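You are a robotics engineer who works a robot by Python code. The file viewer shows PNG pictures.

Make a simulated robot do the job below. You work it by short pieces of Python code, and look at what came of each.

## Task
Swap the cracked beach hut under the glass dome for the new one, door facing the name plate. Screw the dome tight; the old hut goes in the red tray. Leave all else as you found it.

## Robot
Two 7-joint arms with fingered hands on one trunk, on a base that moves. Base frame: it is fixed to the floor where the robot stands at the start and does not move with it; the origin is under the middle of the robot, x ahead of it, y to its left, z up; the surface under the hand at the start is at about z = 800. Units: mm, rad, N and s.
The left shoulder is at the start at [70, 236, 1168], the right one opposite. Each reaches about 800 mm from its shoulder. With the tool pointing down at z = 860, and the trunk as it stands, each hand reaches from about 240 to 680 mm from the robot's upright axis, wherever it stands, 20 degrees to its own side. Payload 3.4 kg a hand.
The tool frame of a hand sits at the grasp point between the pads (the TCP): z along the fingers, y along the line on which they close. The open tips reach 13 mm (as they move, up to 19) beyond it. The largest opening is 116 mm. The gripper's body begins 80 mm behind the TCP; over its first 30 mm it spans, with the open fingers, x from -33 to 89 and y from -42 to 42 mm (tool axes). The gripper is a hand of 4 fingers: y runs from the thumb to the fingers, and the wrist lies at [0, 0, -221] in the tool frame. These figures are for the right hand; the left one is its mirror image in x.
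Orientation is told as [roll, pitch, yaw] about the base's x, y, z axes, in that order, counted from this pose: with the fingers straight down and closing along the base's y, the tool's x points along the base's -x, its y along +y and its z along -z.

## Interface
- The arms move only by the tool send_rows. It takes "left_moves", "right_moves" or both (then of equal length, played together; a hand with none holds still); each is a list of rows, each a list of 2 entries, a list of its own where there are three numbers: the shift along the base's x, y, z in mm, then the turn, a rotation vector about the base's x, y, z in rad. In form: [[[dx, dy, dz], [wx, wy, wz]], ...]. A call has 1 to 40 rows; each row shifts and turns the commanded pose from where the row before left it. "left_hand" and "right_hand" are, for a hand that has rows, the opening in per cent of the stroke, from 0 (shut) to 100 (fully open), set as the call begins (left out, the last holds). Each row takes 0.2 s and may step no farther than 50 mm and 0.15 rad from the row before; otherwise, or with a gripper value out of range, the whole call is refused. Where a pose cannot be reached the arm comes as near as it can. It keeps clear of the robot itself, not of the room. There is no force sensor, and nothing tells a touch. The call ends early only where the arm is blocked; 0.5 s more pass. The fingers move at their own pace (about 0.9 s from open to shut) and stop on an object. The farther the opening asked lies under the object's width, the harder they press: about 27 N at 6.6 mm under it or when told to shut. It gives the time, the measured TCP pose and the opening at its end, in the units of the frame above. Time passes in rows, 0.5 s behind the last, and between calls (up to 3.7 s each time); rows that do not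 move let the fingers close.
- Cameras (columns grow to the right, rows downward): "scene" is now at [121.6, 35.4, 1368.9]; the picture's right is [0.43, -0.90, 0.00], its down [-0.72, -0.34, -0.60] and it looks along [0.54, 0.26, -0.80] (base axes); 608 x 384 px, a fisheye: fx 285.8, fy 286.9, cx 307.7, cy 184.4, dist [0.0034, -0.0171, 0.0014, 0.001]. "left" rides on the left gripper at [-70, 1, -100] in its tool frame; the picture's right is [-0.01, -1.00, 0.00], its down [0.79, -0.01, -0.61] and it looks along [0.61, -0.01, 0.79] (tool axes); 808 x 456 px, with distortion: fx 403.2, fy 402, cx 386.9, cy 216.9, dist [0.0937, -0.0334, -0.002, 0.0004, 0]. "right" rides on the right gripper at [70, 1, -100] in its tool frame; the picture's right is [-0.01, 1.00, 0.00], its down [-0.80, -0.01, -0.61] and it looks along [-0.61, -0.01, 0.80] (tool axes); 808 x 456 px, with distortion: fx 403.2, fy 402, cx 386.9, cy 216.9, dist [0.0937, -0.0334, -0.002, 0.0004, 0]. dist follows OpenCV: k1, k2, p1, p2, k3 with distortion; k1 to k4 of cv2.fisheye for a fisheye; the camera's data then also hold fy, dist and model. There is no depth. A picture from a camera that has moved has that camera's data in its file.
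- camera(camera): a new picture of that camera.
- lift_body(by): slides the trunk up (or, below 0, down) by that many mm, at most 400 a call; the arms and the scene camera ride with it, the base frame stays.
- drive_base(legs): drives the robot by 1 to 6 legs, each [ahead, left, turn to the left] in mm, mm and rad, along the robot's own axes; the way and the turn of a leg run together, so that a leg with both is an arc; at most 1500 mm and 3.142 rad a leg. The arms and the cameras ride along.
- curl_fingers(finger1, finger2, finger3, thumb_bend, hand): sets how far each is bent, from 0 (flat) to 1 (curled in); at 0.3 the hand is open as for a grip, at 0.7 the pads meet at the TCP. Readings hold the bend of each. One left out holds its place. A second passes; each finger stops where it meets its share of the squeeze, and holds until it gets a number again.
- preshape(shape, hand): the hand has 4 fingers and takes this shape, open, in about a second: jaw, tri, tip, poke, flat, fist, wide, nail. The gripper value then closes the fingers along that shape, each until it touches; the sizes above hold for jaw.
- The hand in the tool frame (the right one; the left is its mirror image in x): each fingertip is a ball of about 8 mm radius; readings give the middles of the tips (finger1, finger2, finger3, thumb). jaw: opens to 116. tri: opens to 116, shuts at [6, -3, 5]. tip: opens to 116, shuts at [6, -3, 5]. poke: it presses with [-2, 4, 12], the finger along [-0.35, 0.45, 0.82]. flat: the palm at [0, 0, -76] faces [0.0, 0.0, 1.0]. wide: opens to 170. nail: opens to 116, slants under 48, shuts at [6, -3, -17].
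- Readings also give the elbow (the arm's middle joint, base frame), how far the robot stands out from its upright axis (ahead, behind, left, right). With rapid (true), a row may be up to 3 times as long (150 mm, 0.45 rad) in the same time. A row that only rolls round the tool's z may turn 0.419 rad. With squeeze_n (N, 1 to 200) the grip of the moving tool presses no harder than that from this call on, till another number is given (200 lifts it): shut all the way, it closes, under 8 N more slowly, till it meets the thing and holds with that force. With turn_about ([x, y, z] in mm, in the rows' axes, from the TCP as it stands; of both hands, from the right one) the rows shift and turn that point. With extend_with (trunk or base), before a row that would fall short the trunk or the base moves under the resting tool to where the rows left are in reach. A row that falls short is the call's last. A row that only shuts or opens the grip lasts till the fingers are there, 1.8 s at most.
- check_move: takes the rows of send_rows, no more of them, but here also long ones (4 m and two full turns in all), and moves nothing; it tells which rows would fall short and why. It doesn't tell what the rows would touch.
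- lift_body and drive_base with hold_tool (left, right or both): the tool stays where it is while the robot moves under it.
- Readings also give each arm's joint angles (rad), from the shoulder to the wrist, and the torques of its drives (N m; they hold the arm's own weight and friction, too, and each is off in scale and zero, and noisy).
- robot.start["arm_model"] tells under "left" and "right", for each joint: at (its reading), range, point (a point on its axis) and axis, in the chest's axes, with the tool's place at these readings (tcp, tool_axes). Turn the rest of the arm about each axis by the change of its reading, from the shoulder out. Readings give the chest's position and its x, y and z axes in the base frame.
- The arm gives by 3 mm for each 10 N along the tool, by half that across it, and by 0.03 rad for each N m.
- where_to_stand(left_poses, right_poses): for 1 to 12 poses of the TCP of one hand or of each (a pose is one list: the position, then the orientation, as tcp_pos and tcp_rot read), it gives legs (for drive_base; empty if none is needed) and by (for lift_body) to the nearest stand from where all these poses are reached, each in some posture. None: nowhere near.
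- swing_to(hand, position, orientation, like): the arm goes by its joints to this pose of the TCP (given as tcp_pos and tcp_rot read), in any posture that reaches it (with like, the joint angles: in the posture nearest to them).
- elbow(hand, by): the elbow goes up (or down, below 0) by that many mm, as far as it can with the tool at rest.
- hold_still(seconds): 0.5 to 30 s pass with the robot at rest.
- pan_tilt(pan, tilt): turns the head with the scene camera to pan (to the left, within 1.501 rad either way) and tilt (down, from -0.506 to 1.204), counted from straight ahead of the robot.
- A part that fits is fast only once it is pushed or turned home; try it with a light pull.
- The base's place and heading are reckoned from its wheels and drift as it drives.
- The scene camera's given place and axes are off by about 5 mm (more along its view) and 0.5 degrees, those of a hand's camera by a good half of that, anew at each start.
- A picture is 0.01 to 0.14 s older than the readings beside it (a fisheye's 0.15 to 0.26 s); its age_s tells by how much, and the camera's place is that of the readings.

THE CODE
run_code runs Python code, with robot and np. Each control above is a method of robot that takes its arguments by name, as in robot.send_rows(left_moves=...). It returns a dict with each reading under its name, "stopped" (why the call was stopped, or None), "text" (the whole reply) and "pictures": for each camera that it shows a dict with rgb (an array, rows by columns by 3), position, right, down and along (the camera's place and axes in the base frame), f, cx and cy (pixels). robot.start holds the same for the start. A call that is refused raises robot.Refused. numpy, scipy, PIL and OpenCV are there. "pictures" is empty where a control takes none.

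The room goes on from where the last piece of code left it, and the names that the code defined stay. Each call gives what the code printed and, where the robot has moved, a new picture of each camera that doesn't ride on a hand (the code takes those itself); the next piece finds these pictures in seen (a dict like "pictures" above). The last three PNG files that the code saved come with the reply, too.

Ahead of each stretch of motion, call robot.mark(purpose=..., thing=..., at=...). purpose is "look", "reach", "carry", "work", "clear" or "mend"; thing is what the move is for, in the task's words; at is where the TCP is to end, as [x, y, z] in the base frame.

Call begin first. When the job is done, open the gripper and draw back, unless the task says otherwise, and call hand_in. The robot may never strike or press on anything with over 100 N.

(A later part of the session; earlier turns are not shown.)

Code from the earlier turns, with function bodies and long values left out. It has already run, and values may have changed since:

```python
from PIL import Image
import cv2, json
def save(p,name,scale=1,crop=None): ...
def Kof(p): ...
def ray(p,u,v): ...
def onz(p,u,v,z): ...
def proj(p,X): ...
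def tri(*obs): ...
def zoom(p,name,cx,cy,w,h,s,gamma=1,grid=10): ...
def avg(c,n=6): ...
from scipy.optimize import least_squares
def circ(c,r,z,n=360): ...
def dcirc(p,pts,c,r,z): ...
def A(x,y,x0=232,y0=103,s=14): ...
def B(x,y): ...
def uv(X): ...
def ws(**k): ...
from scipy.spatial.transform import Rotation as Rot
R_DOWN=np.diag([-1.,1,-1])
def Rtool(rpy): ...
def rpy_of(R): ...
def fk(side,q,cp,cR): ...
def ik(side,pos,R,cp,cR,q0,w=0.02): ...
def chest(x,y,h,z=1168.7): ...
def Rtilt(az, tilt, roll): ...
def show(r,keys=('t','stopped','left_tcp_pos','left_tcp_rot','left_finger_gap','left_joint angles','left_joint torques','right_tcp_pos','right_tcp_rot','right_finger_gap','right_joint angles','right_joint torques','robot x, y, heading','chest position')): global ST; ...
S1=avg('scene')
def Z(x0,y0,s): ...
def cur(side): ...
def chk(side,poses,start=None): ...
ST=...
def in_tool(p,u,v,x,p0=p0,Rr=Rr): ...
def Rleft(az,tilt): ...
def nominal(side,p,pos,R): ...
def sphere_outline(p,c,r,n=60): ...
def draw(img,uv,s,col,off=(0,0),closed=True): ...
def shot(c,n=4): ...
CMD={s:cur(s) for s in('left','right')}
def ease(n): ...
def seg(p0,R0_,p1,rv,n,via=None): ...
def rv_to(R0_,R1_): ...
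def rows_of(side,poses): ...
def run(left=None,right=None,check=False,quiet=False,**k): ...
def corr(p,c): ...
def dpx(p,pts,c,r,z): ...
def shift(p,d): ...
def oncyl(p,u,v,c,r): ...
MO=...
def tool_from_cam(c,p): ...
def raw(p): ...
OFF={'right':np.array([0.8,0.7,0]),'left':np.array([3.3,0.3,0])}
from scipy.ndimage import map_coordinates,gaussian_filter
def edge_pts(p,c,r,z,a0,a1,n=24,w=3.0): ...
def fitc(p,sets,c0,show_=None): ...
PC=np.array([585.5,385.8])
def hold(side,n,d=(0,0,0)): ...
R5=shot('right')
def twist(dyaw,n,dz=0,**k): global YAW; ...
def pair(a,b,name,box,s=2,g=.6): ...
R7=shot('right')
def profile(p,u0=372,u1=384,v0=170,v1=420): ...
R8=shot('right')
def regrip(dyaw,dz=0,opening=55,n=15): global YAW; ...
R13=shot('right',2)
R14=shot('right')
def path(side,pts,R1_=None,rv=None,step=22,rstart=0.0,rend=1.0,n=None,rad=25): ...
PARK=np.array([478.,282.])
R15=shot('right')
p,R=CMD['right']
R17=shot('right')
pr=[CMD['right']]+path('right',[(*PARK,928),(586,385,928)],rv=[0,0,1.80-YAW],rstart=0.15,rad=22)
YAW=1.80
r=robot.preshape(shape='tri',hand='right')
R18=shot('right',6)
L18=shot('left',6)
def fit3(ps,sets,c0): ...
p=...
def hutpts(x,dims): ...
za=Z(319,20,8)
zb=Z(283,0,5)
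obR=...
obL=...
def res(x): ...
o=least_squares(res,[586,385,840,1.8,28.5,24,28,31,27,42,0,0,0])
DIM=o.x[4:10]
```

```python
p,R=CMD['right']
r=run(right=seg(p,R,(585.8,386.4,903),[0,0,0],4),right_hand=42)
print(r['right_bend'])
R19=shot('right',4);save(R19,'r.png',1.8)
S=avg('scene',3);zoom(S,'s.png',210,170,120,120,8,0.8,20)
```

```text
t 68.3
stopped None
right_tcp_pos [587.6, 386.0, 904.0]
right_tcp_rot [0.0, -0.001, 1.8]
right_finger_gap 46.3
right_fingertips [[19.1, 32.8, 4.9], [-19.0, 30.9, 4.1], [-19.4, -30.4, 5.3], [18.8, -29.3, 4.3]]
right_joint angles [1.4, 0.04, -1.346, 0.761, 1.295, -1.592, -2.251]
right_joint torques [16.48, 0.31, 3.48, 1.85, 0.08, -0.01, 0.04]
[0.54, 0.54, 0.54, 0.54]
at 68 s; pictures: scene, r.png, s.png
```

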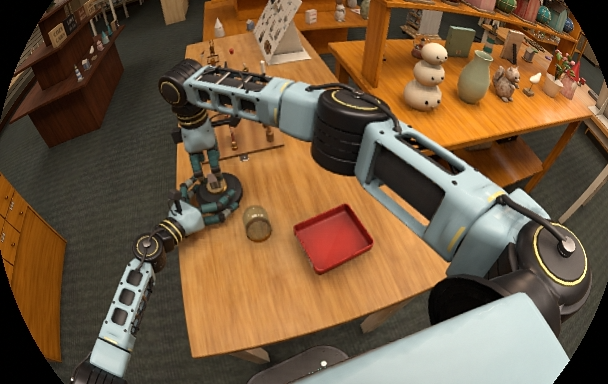

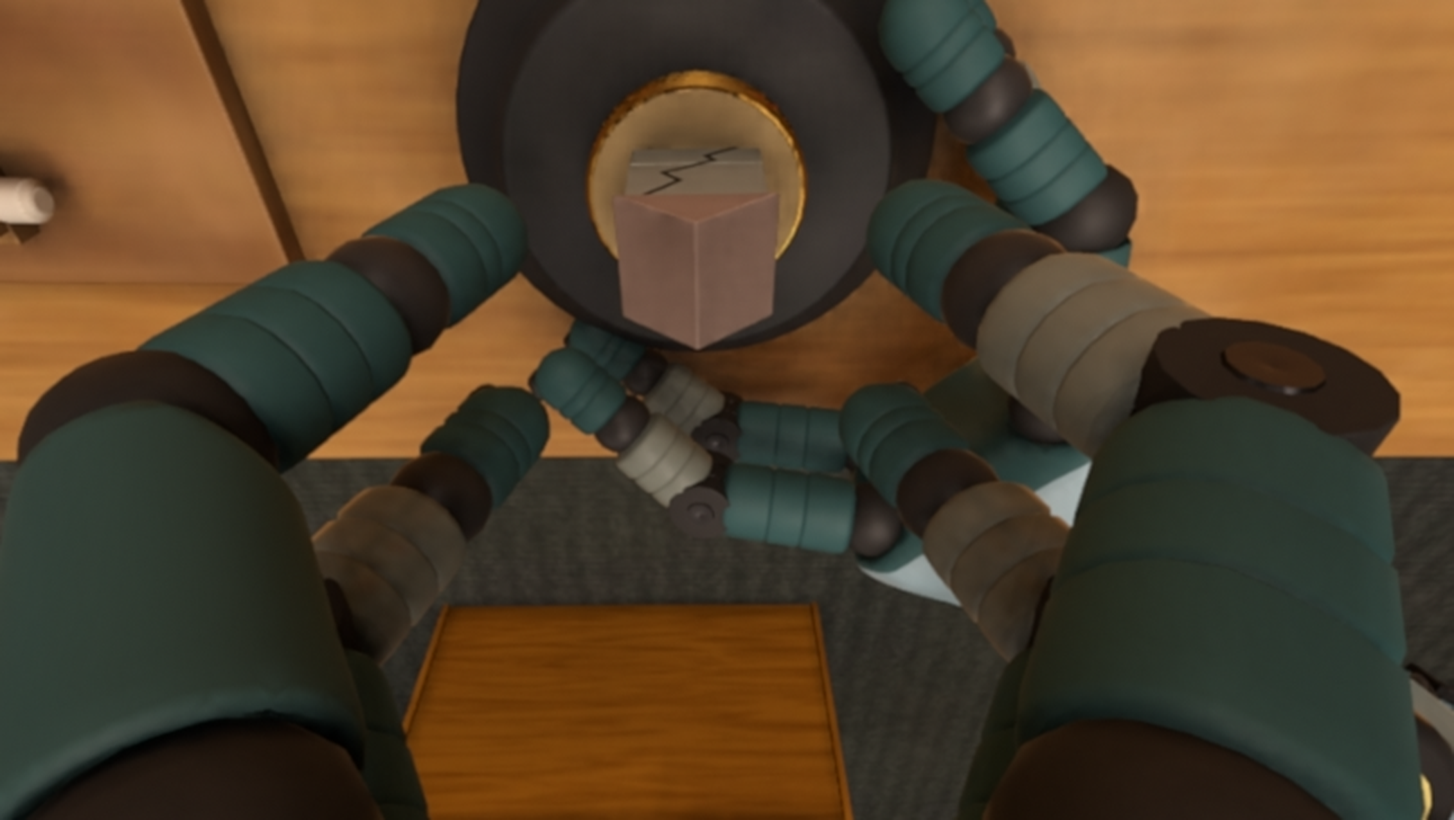

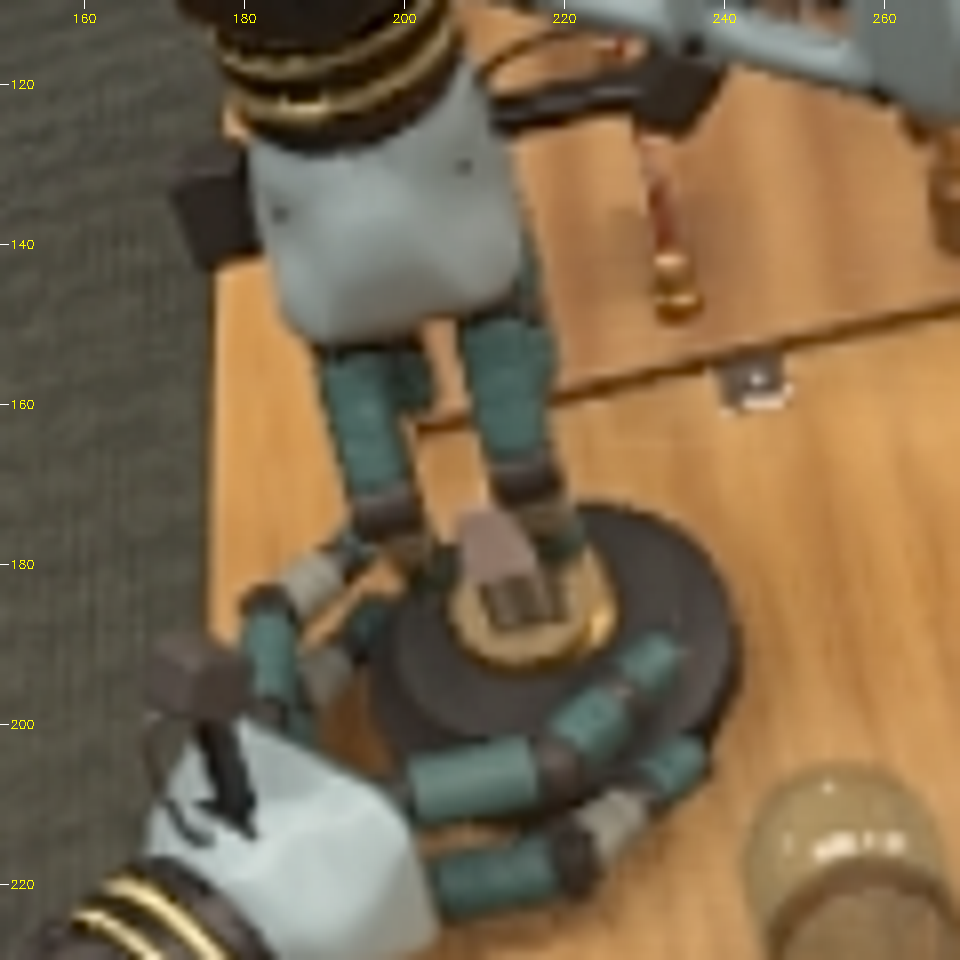

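```python
robot.mark(purpose='reach',thing='cracked beach hut',at=[585.5,386,860])
HY=1.81-np.pi/2
p,R=CMD['right']
pr=[(q,Rq) for (q,_),(_,Rq) in zip(seg(p,R,(585.3,386.2,860.5),[0,0,0],14),seg(p,R,p,[0,0,HY-YAW],13)+seg(p,R,p,[0,0,HY-YAW],13)[-1:])]
run(right=pr,check=True)
r=run(right=pr,right_hand=31);YAW=HY
R20=shot('right',4);L20=shot('left',4);save(R20,'r.png',1.8);save(L20,'l.png',1.5)
print(tool_from_cam('right',R20)[0],rpy_of(tool_from_cam('right',R20)[1]))
```

```text
{'right_moves': (14, np.float64(3.4), np.float64(0.137))}
every row is in reach
right fingertips at the last pose, as now bent (base frame): [[560.0, 411.0, 857.0], [597.0, 420.0, 857.0], [612.0, 359.0, 857.0], [575.0, 351.0, 858.0]]
t 72.2
stopped None
right_tcp_pos [586.1, 383.6, 861.3]
right_tcp_rot [-0.001, -0.001, 0.243]
right_finger_gap 35.8
right_fingertips [[18.9, 26.4, 5.2], [-19.4, 25.8, 4.7], [-19.1, -25.9, 5.0], [19.3, -26.1, 5.2]]
right_joint angles [1.332, 0.017, -1.358, 0.714, 1.255, -1.52, -0.712]
right_joint torques [16.03, 0.24, 3.07, 1.92, 0.08, 0.01, 0.07]
[585.83842825 385.13481511 861.14153902] [-0.00153105 -0.00200417  0.24204076]
at 72 s; pictures: scene, r.png, l.png
```

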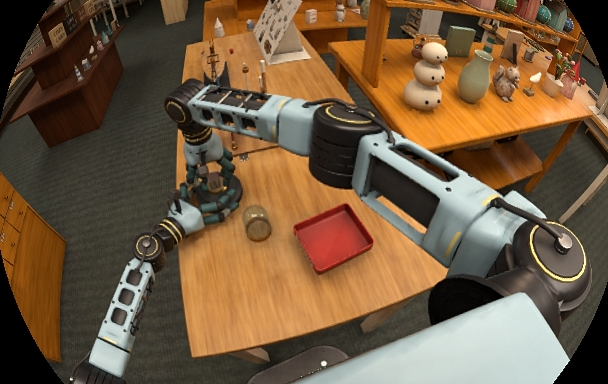

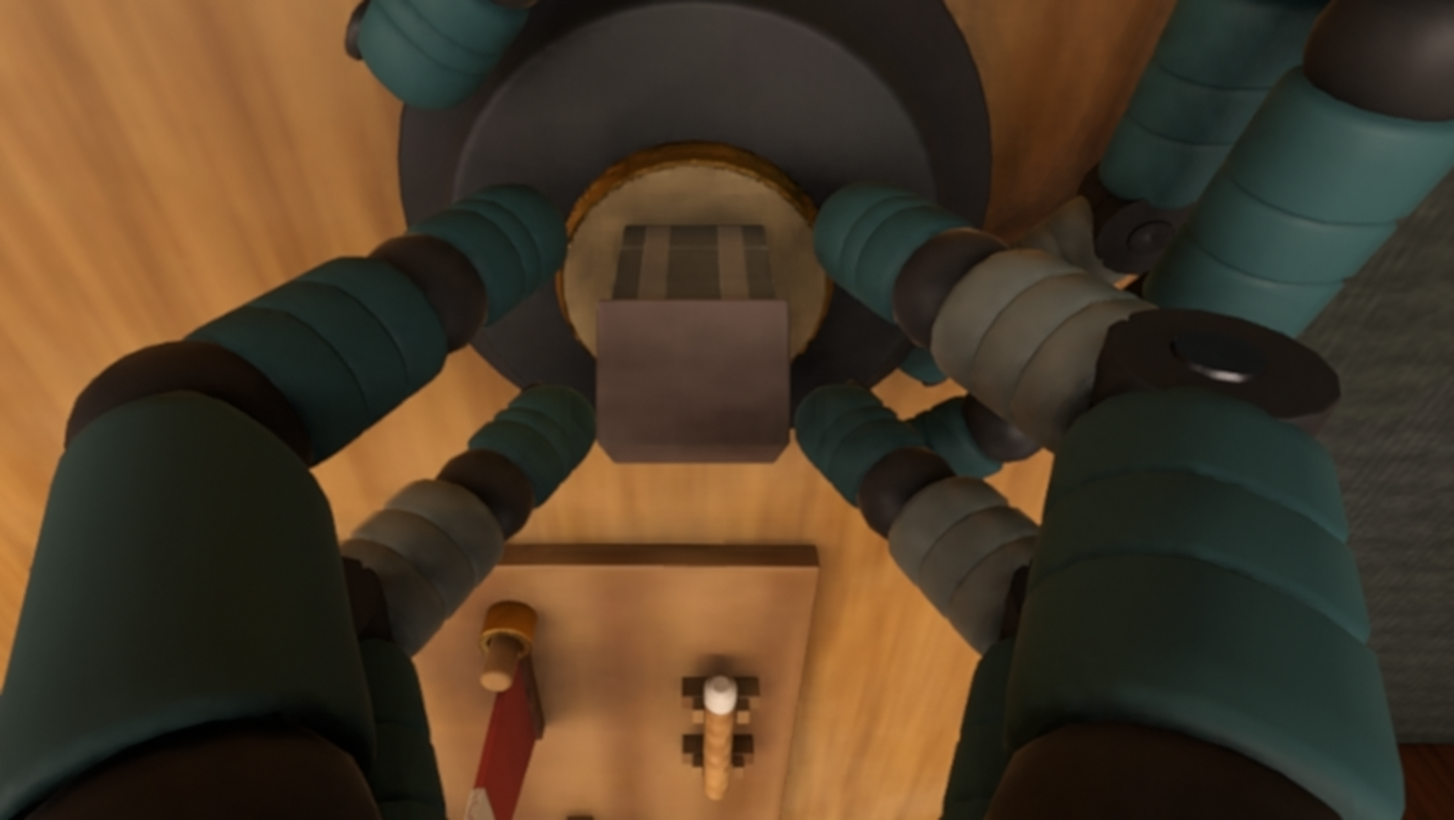

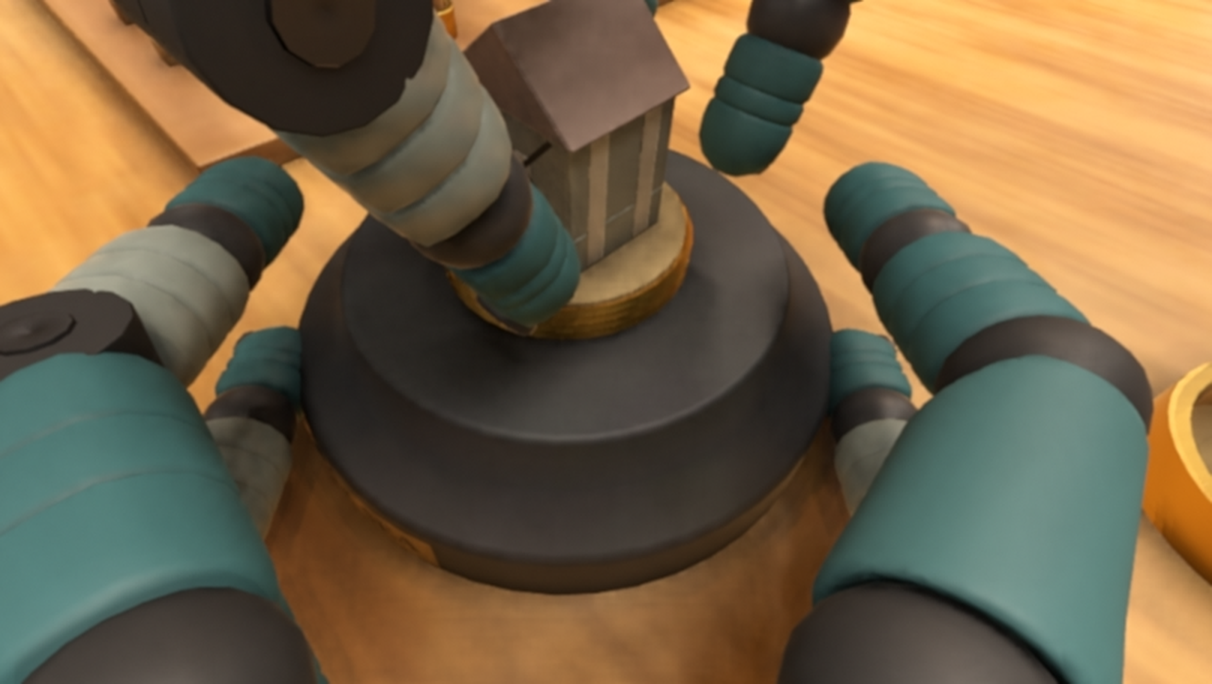

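```python
def toolcam(p,c='right'):
    o,al,ri=MO[c];al=al/np.linalg.norm(al);ri=ri-al*(al@ri);ri/=np.linalg.norm(ri);dn=np.cross(al,ri)
    q=dict(p);F=R_DOWN   # frame: tool origin, z up, x away from the camera, y as the tool's
    q['position']=F@(o+OFF[c][0]*ri+OFF[c][1]*dn);q['right']=F@ri;q['down']=F@dn;q['along']=F@al;return q
def hut6(x):
    o=hutpts([0,0,0,x[3]],DIM);Rt=Rot.from_rotvec([x[4],x[5],0]).as_matrix() if len(x)>4 else np.eye(3)
    return {k:Rt@v+x[:3] for k,v in o.items()}
ALL=[('bFL','bBL'),('bFR','bBR'),('bFL','bFR'),('bBL','bBR'),('eFL','eBL'),('eFR','eBR'),('eFL','eFR'),('eBL','eBR'),('rF','rB'),('rF','eFL'),('rF','eFR'),('rB','eBL'),('rB','eBR')]
def fit_hut(p,x0,edges,name=None,w=(7,4,2.5),s=5):
    g=gaussian_filter(p['rgb'].astype(float)**.6*9,(0.7,0.7,0));x=np.array(x0,float)
    def ends(o,e):
        a=o[e[0]];b=o[e[1]] if e[1]!='up' else a+(o['rF']+o['rB'])/2*1-(o['bFL']+o['bBR'])/2
        return a,b
    for W in w:
        o=hut6(x);obs=[]
        for e in edges:
            a,b=ends(o,e);t0,t1=e[2:4] if len(e)>2 else (.12,.88)
            for t in np.linspace(t0,t1,9):
                uv=proj(p,[a+(b-a)*t,a+(b-a)*(t+.01)]);d=uv[1]-uv[0];d/=np.linalg.norm(d);nn=np.array([-d[1],d[0]])
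                k=np.linspace(-W,W,57);pts=uv[0]+np.outer(k,nn)
                v=np.stack([map_coordinates(g[...,c_],[pts[:,1],pts[:,0]],order=3) for c_ in range(3)],1)
                i=np.argmax(np.linalg.norm(np.gradient(v,axis=0),axis=1));obs.append((e,t,pts[i],nn))
        def f(x):
            o=hut6(x);X=[ends(o,e)[0]+(ends(o,e)[1]-ends(o,e)[0])*t for e,t,_,_ in obs]
            return np.einsum('ij,ij->i',proj(p,X)-np.array([q[2] for q in obs]),np.array([q[3] for q in obs]))
        r_=least_squares(f,x,loss='soft_l1',f_scale=.4,x_scale=[1,1,1,.02,.02,.02][:len(x)]);x=r_.x
    if name:
        o=hut6(x);uv=proj(p,list(o.values()));x0_,y0_=np.maximum(uv.min(0)-30,0).astype(int);x1,y1=(uv.max(0)+30).astype(int)
        img=cv2.resize((255*(p['rgb'][y0_:y1,x0_:x1]/255.)**.6).astype(np.uint8),None,fx=s,fy=s,interpolation=cv2.INTER_CUBIC)
        for e in ALL: draw(img,proj(p,[o[e[0]],o[e[1]]]),s,(0,255,0),(x0_,y0_),False)
        for q in obs: cv2.circle(img,tuple(((q[2]-[x0_,y0_]+.5)*s).astype(int).tolist()),2,(255,0,255),-1)
        Image.fromarray(img).save(name)
    return x,np.median(np.abs(r_.fun)).round(2)
EG=[('bFL','bBL'),('eFL','eBL'),('eFR','eBR'),('rF','eFL'),('rB','eBL'),('rF','eFR'),('rB','eBR'),('bFL','up',.05,.4),('bBL','up',.05,.4)]
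x20,e=fit_hut(toolcam(R20),[0,0,-21.5,np.pi/2],EG,'a.png');print(x20.round(3),e,CMD['right'][0])
```

```text
[ -0.423   0.7   -19.414   1.561] 0.29 [585.3 386.2 860.5]
at 72 s; pictures: a.png
```

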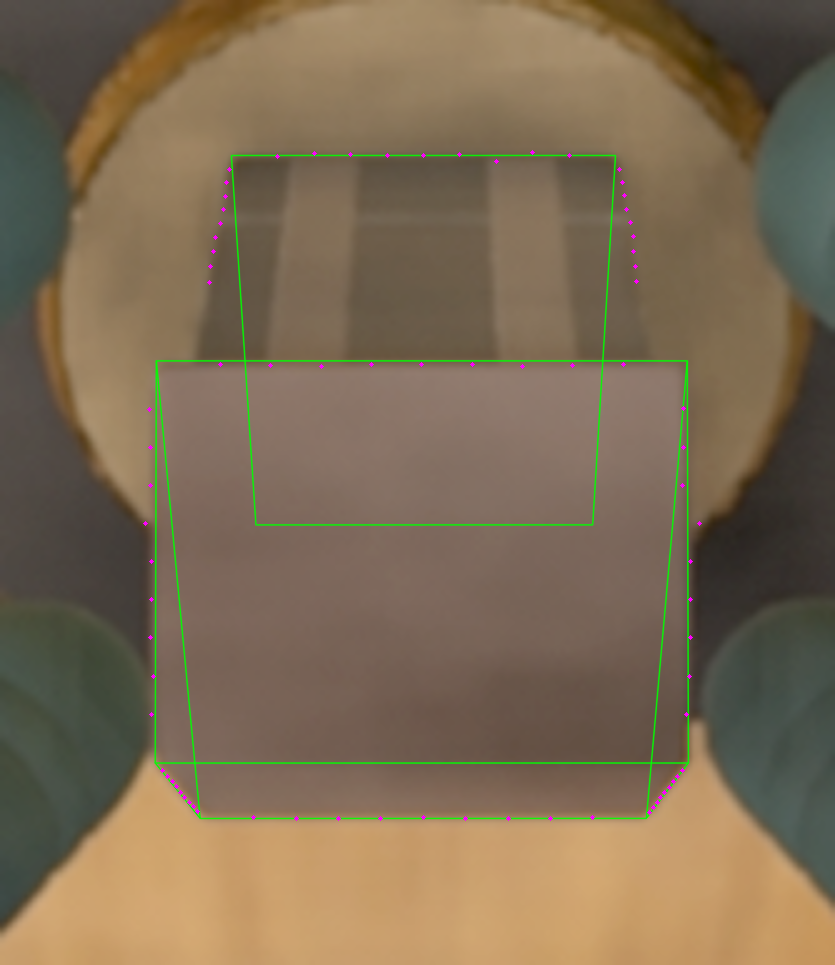

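```python
robot.mark(purpose='work',thing='cracked beach hut (grip and pull off)',at=[585,386,876])
r=run(right=hold('right',1),right_hand=5);print(r['right_bend'])
R21=shot('right',4);L21=shot('left',4);save(R21,'r.png',1.8);save(L21,'l.png',1.5)
SEAT_CMD=CMD['right']
```

```text
t 73.4
stopped None
right_tcp_pos [585.5, 387.1, 861.2]
right_tcp_rot [0.003, -0.002, 0.246]
right_finger_gap 13.8
right_fingertips [[19.1, 4.0, 0.8], [-18.2, 8.8, 1.6], [-19.3, -4.8, 0.9], [18.3, -4.4, 0.0]]
right_joint angles [1.33, 0.019, -1.356, 0.719, 1.255, -1.517, -0.712]
right_joint torques [16.55, 2.44, 2.64, 1.16, -0.36, -0.93, 0.16]
[0.73, 0.7, 0.72, 0.67]
at 73 s; pictures: scene, r.png, l.png
```

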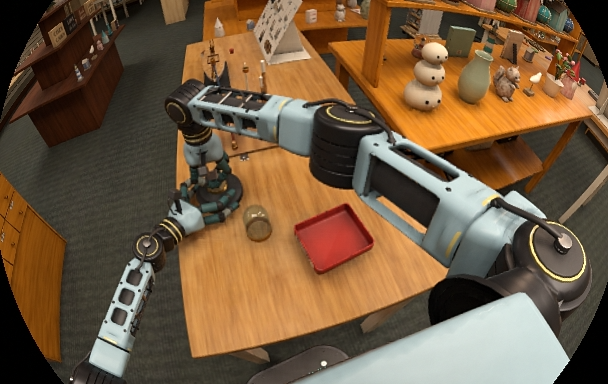

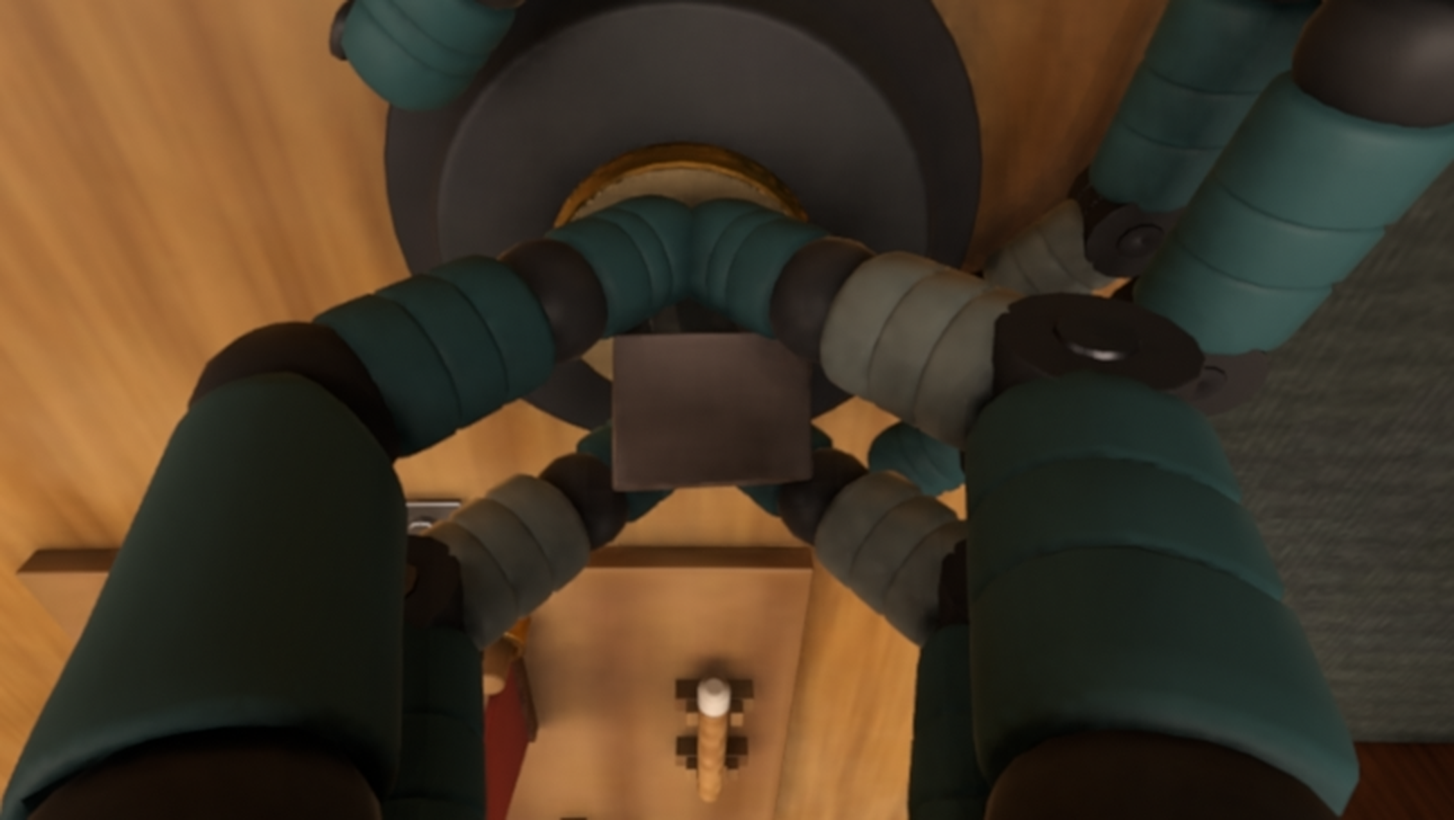

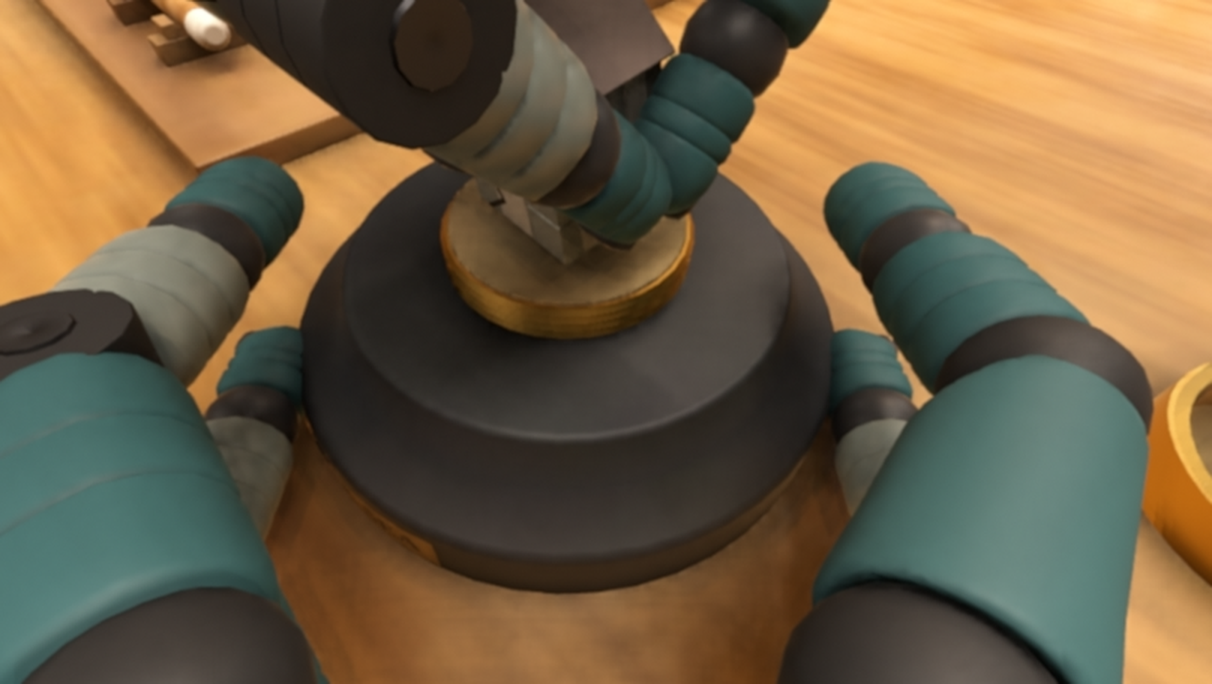

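```python
p,R=CMD['right']
r=run(right=[(p+[0,0,d],R) for d in(2,5,9,14,20,26)])
R22=shot('right',4);L22=shot('left',6);save(R22,'r.png',1.6);save(L22,'l.png',1.8)
```

```text
t 75.1
stopped None
right_tcp_pos [586.9, 384.8, 888.2]
right_tcp_rot [0.0, -0.002, 0.242]
right_finger_gap 13.7
right_fingertips [[19.1, 4.0, 0.8], [-18.2, 8.8, 1.6], [-18.9, -5.3, -0.2], [18.3, -4.4, 0.0]]
right_joint angles [1.367, 0.04, -1.333, 0.761, 1.262, -1.573, -0.695]
right_joint torques [17.21, -0.41, 3.61, 1.44, 0.14, -0.08, 0.0]
at 75 s; pictures: scene, r.png, l.png
```

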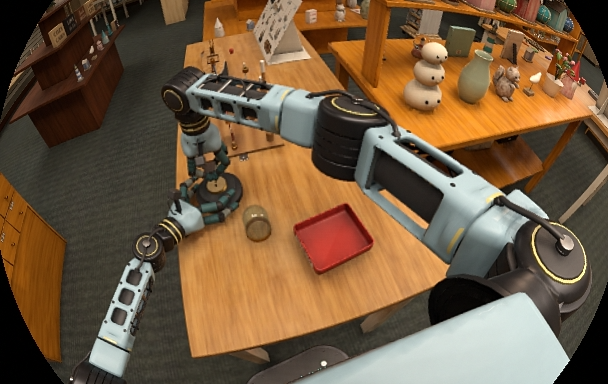

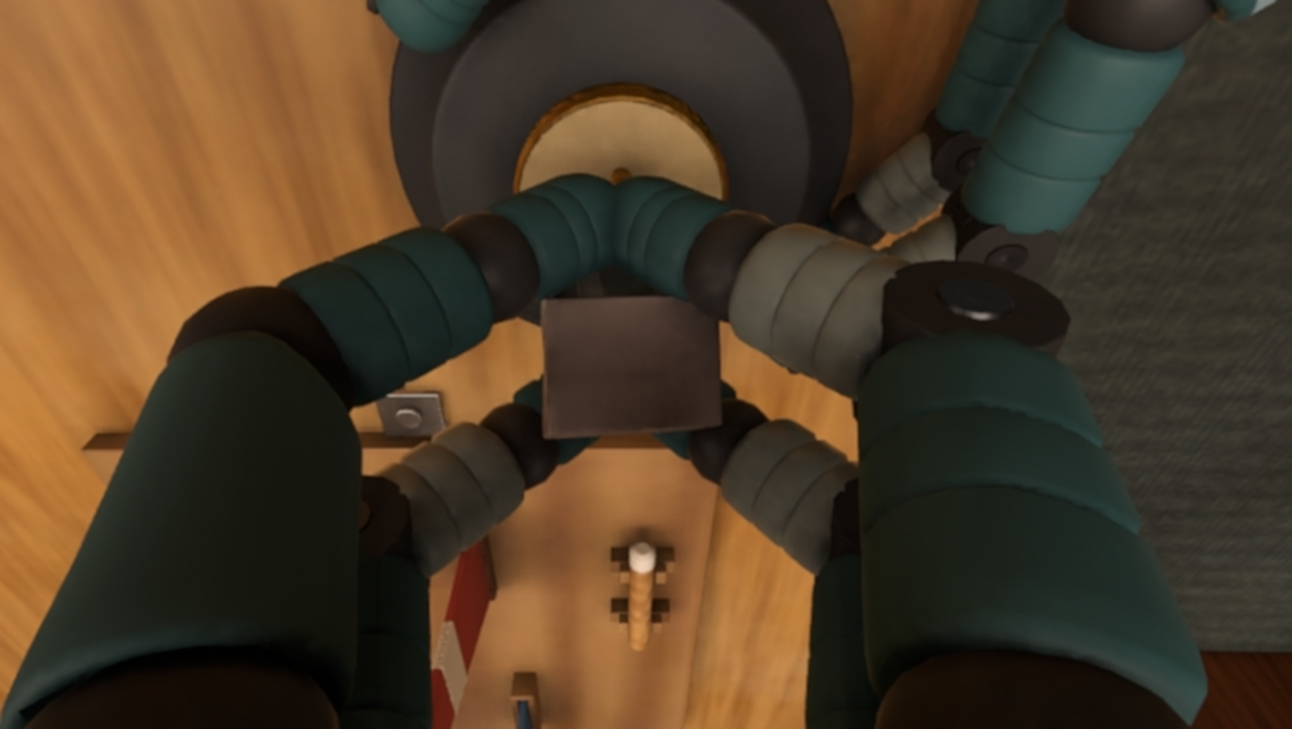

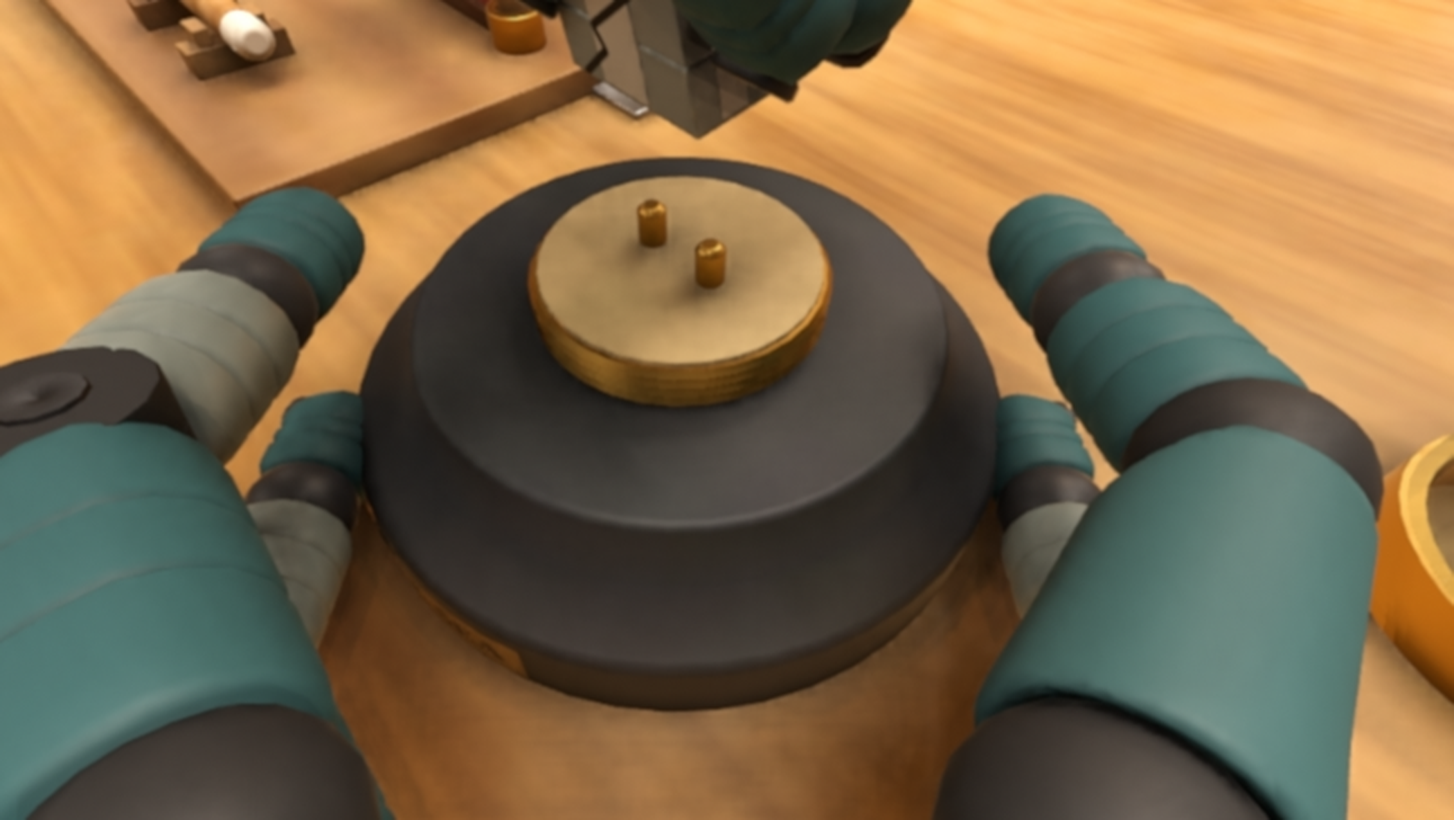

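```python
S=avg('scene',4)
print([onz(S,*q,826).round() for q in[(294.5,226),(347,204),(373,242),(319,270)]],onz(S,258,229,805).round())
print('neighbour table',[onz(S1,u/2.5,v/2.5,790).round() for u,v in[(1040,385),(822,112),(1480,290),(1057,265),(930,215)]])
TR=np.array([445.,117.])
pr=path('right',[(585,385,908),(555,250,908),(470,140,885),(*TR,860),(*TR,832)],rv=[0,0,-0.7-YAW],rstart=0.1,rend=0.9,step=24,rad=35)
run(right=pr,check=True)
```

```text
[array([468., 202., 826.]), array([517.,  78., 826.]), array([414.,  36., 826.]), array([361., 158., 826.])] [478. 286. 805.]
neighbour table [array([ 702., -171.,  790.]), array([1466.,   -7.,  790.]), array([ 1021., -1660.,   790.]), array([ 946., -290.,  790.]), array([1074., -123.,  790.])]
{'right_moves': (17, np.float64(23.4), np.float64(0.076))}
every row is in reach
right fingertips at the last pose, as now bent (base frame): [[434.0, 132.0, 833.0], [466.0, 111.0, 831.0], [457.0, 100.0, 833.0], [428.0, 124.0, 833.0]]
at 75 s; pictures: scene
```

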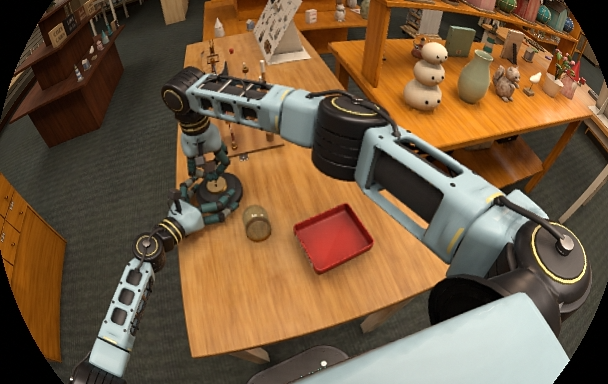

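```python
TR=np.array([443.,115.])
robot.mark(purpose='carry',thing='cracked beach hut',at=[443,115,822])
pr=path('right',[(585,385,908),(555,250,908),(470,140,885),(*TR,860),(*TR,829)],rv=[0,0,-0.7-YAW],rstart=0.1,rend=0.9,step=24,rad=35)
p,R=pr[-1];pr+=[(p+[0,0,-d],R) for d in(3,5)]
r=run(right=pr);YAW=-0.7
R23=shot('right',4);L23=shot('left',8);save(R23,'r.png',1.5)
S=avg('scene',3);zoom(S,'s.png',335,225,120,120,8,0.8,20)
```

```text
t 80.4
stopped None
right_tcp_pos [445.0, 112.7, 824.7]
right_tcp_rot [-0.003, 0.001, -0.695]
right_finger_gap 13.2
right_fingertips [[19.1, 4.0, 0.8], [-19.3, 7.3, 1.5], [-18.9, -5.3, -0.2], [18.3, -4.4, 0.0]]
right_joint angles [0.871, 1.175, -1.253, 2.231, 1.161, -1.468, 0.581]
right_joint torques [8.4, 4.05, 4.93, 2.47, 0.22, -0.06, 0.07]
at 80 s; pictures: scene, r.png, s.png
```

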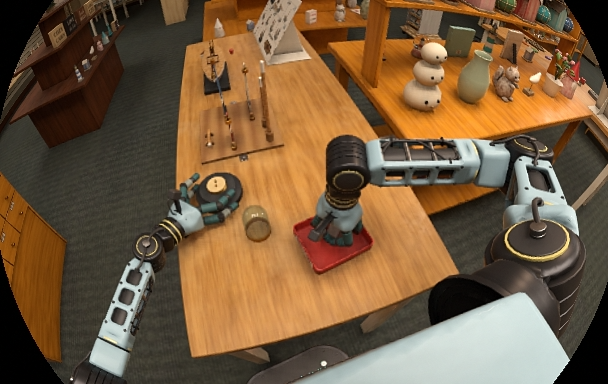

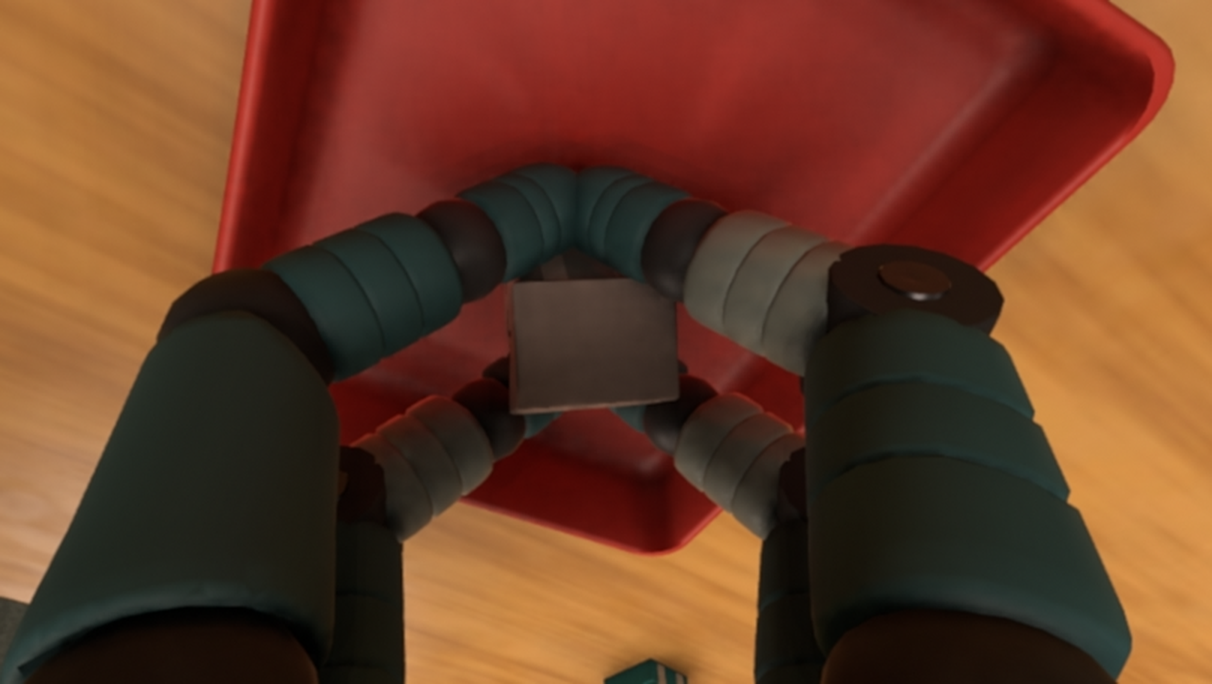

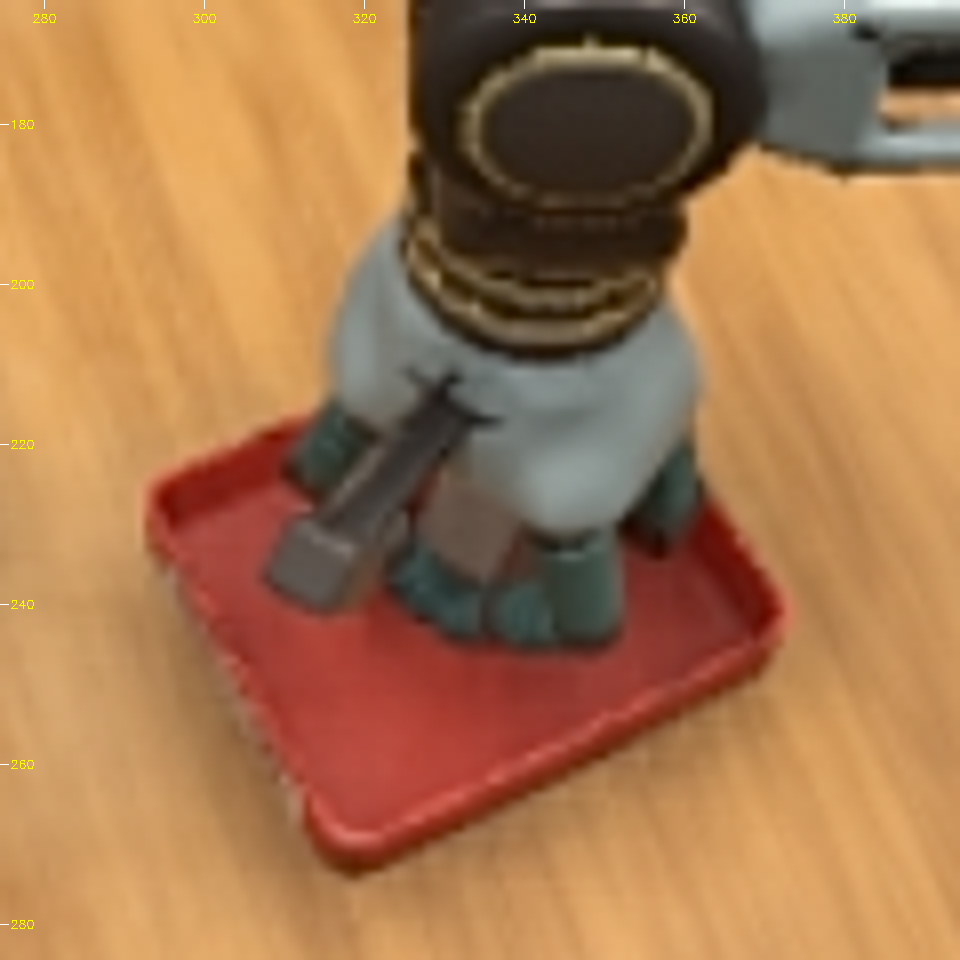

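```python
p,R=CMD['right']
r=run(right=[(p+[0,0,-d],R) for d in(2.5,4)])
robot.mark(purpose='clear',thing='cracked beach hut',at=[443,115,885])
r=run(right=hold('right',1),right_hand=38,quiet=True)
R24=shot('right',3);save(R24,'a.png',1.2)
NH=np.array([633.,-11.])
pr=path('right',[(*TR,885),(NH[0]+1,NH[1]-19,885),(NH[0]+1,NH[1]-19,868)],rv=[0,0,-1.52-YAW],rstart=0.2,rend=0.95,step=24,rad=25)
run(right=pr,check=True)
```

```text
t 81.1
stopped None
right_tcp_pos [443.1, 114.5, 821.5]
right_tcp_rot [-0.003, 0.001, -0.695]
right_finger_gap 13.2
right_fingertips [[19.1, 4.0, 0.8], [-19.3, 7.3, 1.5], [-18.9, -5.3, -0.2], [18.3, -4.4, 0.0]]
right_joint angles [0.866, 1.171, -1.257, 2.227, 1.154, -1.463, 0.581]
right_joint torques [7.39, 3.64, 4.59, 1.91, 0.06, 0.07, 0.03]
t 82.6
stopped None
{'right_moves': (15, np.float64(22.9), np.float64(0.082))}
every row is in reach
right fingertips at the last pose, as now bent (base frame): [[641.0, -12.0, 872.0], [642.0, -50.0, 873.0], [631.0, -51.0, 873.0], [617.0, -14.0, 869.0]]
at 83 s; pictures: scene, a.png
```

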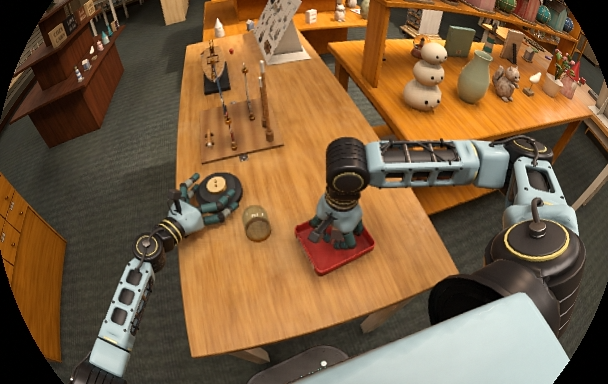

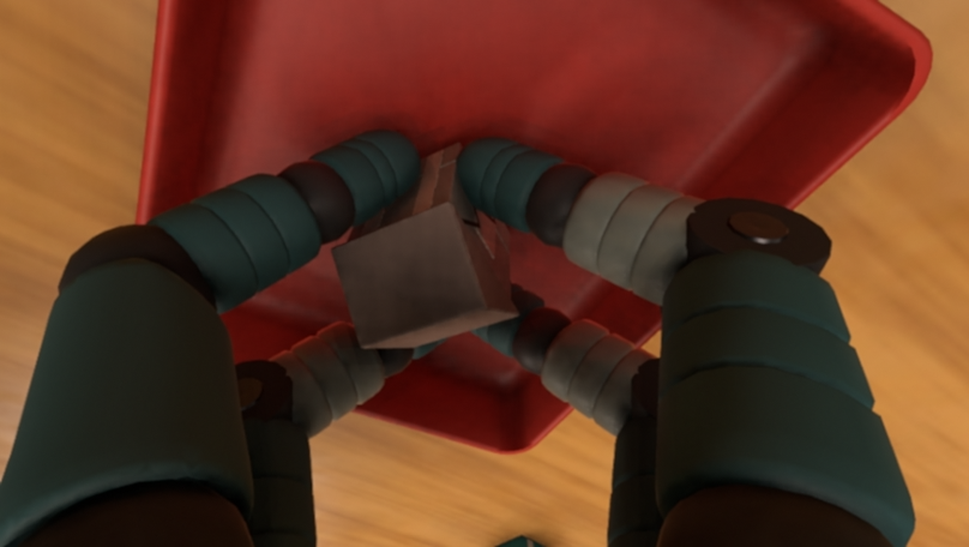

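```python
show(ST,('right_tcp_pos','right_finger_gap','right_fingertips','right_bend','right_joint torques'))
R25=shot('right',4);zoom(R25,'a.png',385,215,330,260,4,0.5,20)
S=avg('scene',4);zoom(S,'s.png',335,232,90,90,10,0.7,20)
```

```text
right_tcp_pos [444.0, 113.3, 821.5]
right_finger_gap 27.3
right_fingertips [[18.6, 7.4, -3.1], [-19.0, 5.8, -3.2], [-18.5, -5.2, -2.9], [18.8, -15.9, 0.1]]
right_bend [0.72, 0.73, 0.73, 0.6]
right_joint torques [7.72, 4.54, 4.76, 2.35, 0.12, 0.01, 0.04]
at 83 s; pictures: a.png, s.png
```

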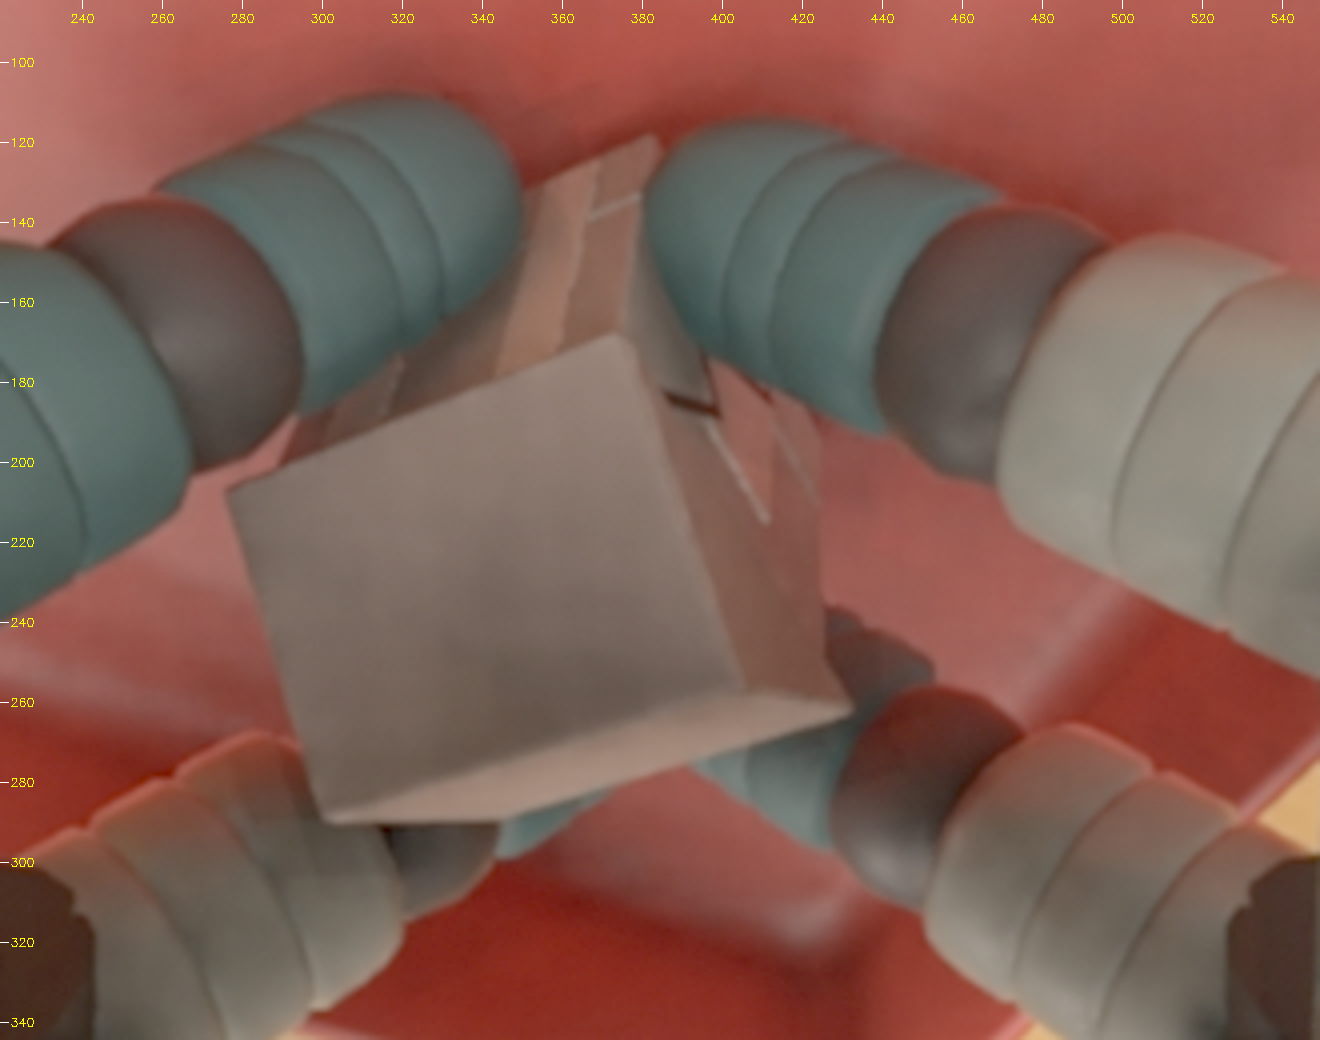

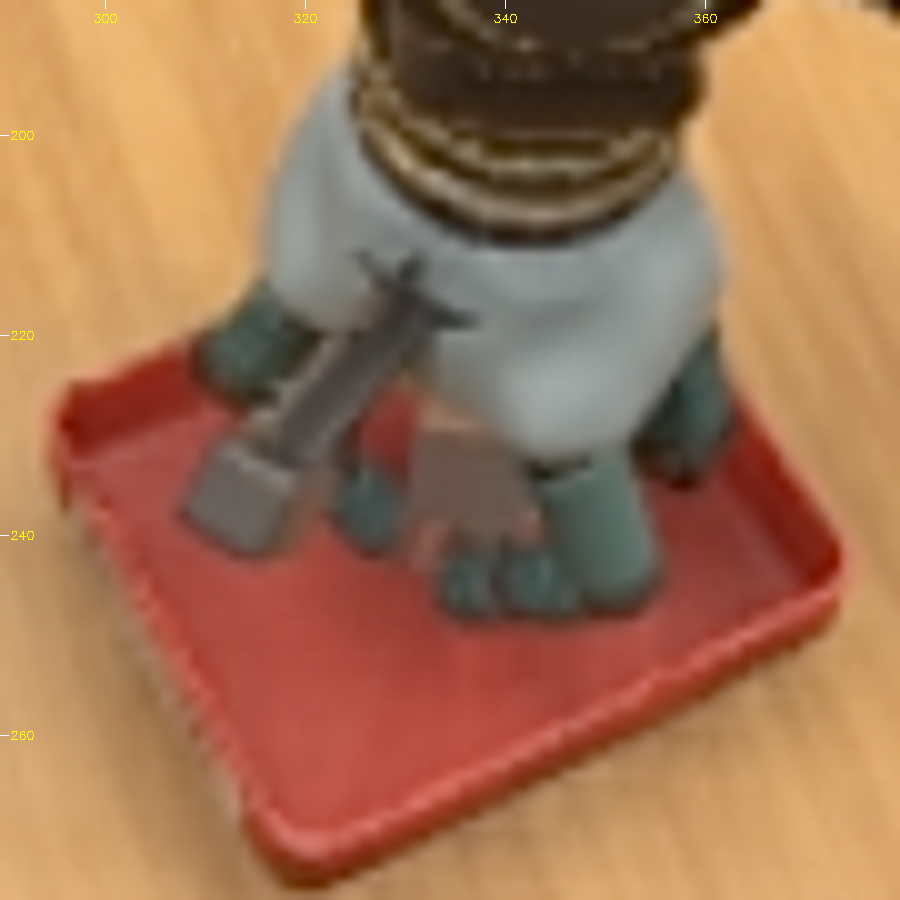

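```python
robot.mark(purpose='mend',thing='cracked beach hut (free it from the fingers)',at=[443,115,821])
r=run(right=hold('right',1),right_hand=56);print(r['right_bend'])
R26=shot('right',3);save(R26,'a.png',1.5)
```

```text
t 84.1
stopped None
right_tcp_pos [444.1, 113.3, 821.6]
right_tcp_rot [-0.003, 0.001, -0.695]
right_finger_gap 37.7
right_fingertips [[19.5, 16.9, 0.9], [-18.2, 16.6, 1.1], [-19.0, -18.2, 0.7], [18.6, -26.7, 2.4]]
right_joint angles [0.862, 1.173, -1.258, 2.225, 1.15, -1.459, 0.581]
right_joint torques [8.03, 3.73, 4.66, 2.07, 0.17, -0.03, 0.02]
[0.65, 0.65, 0.64, 0.55]
at 84 s; pictures: scene, a.png
```

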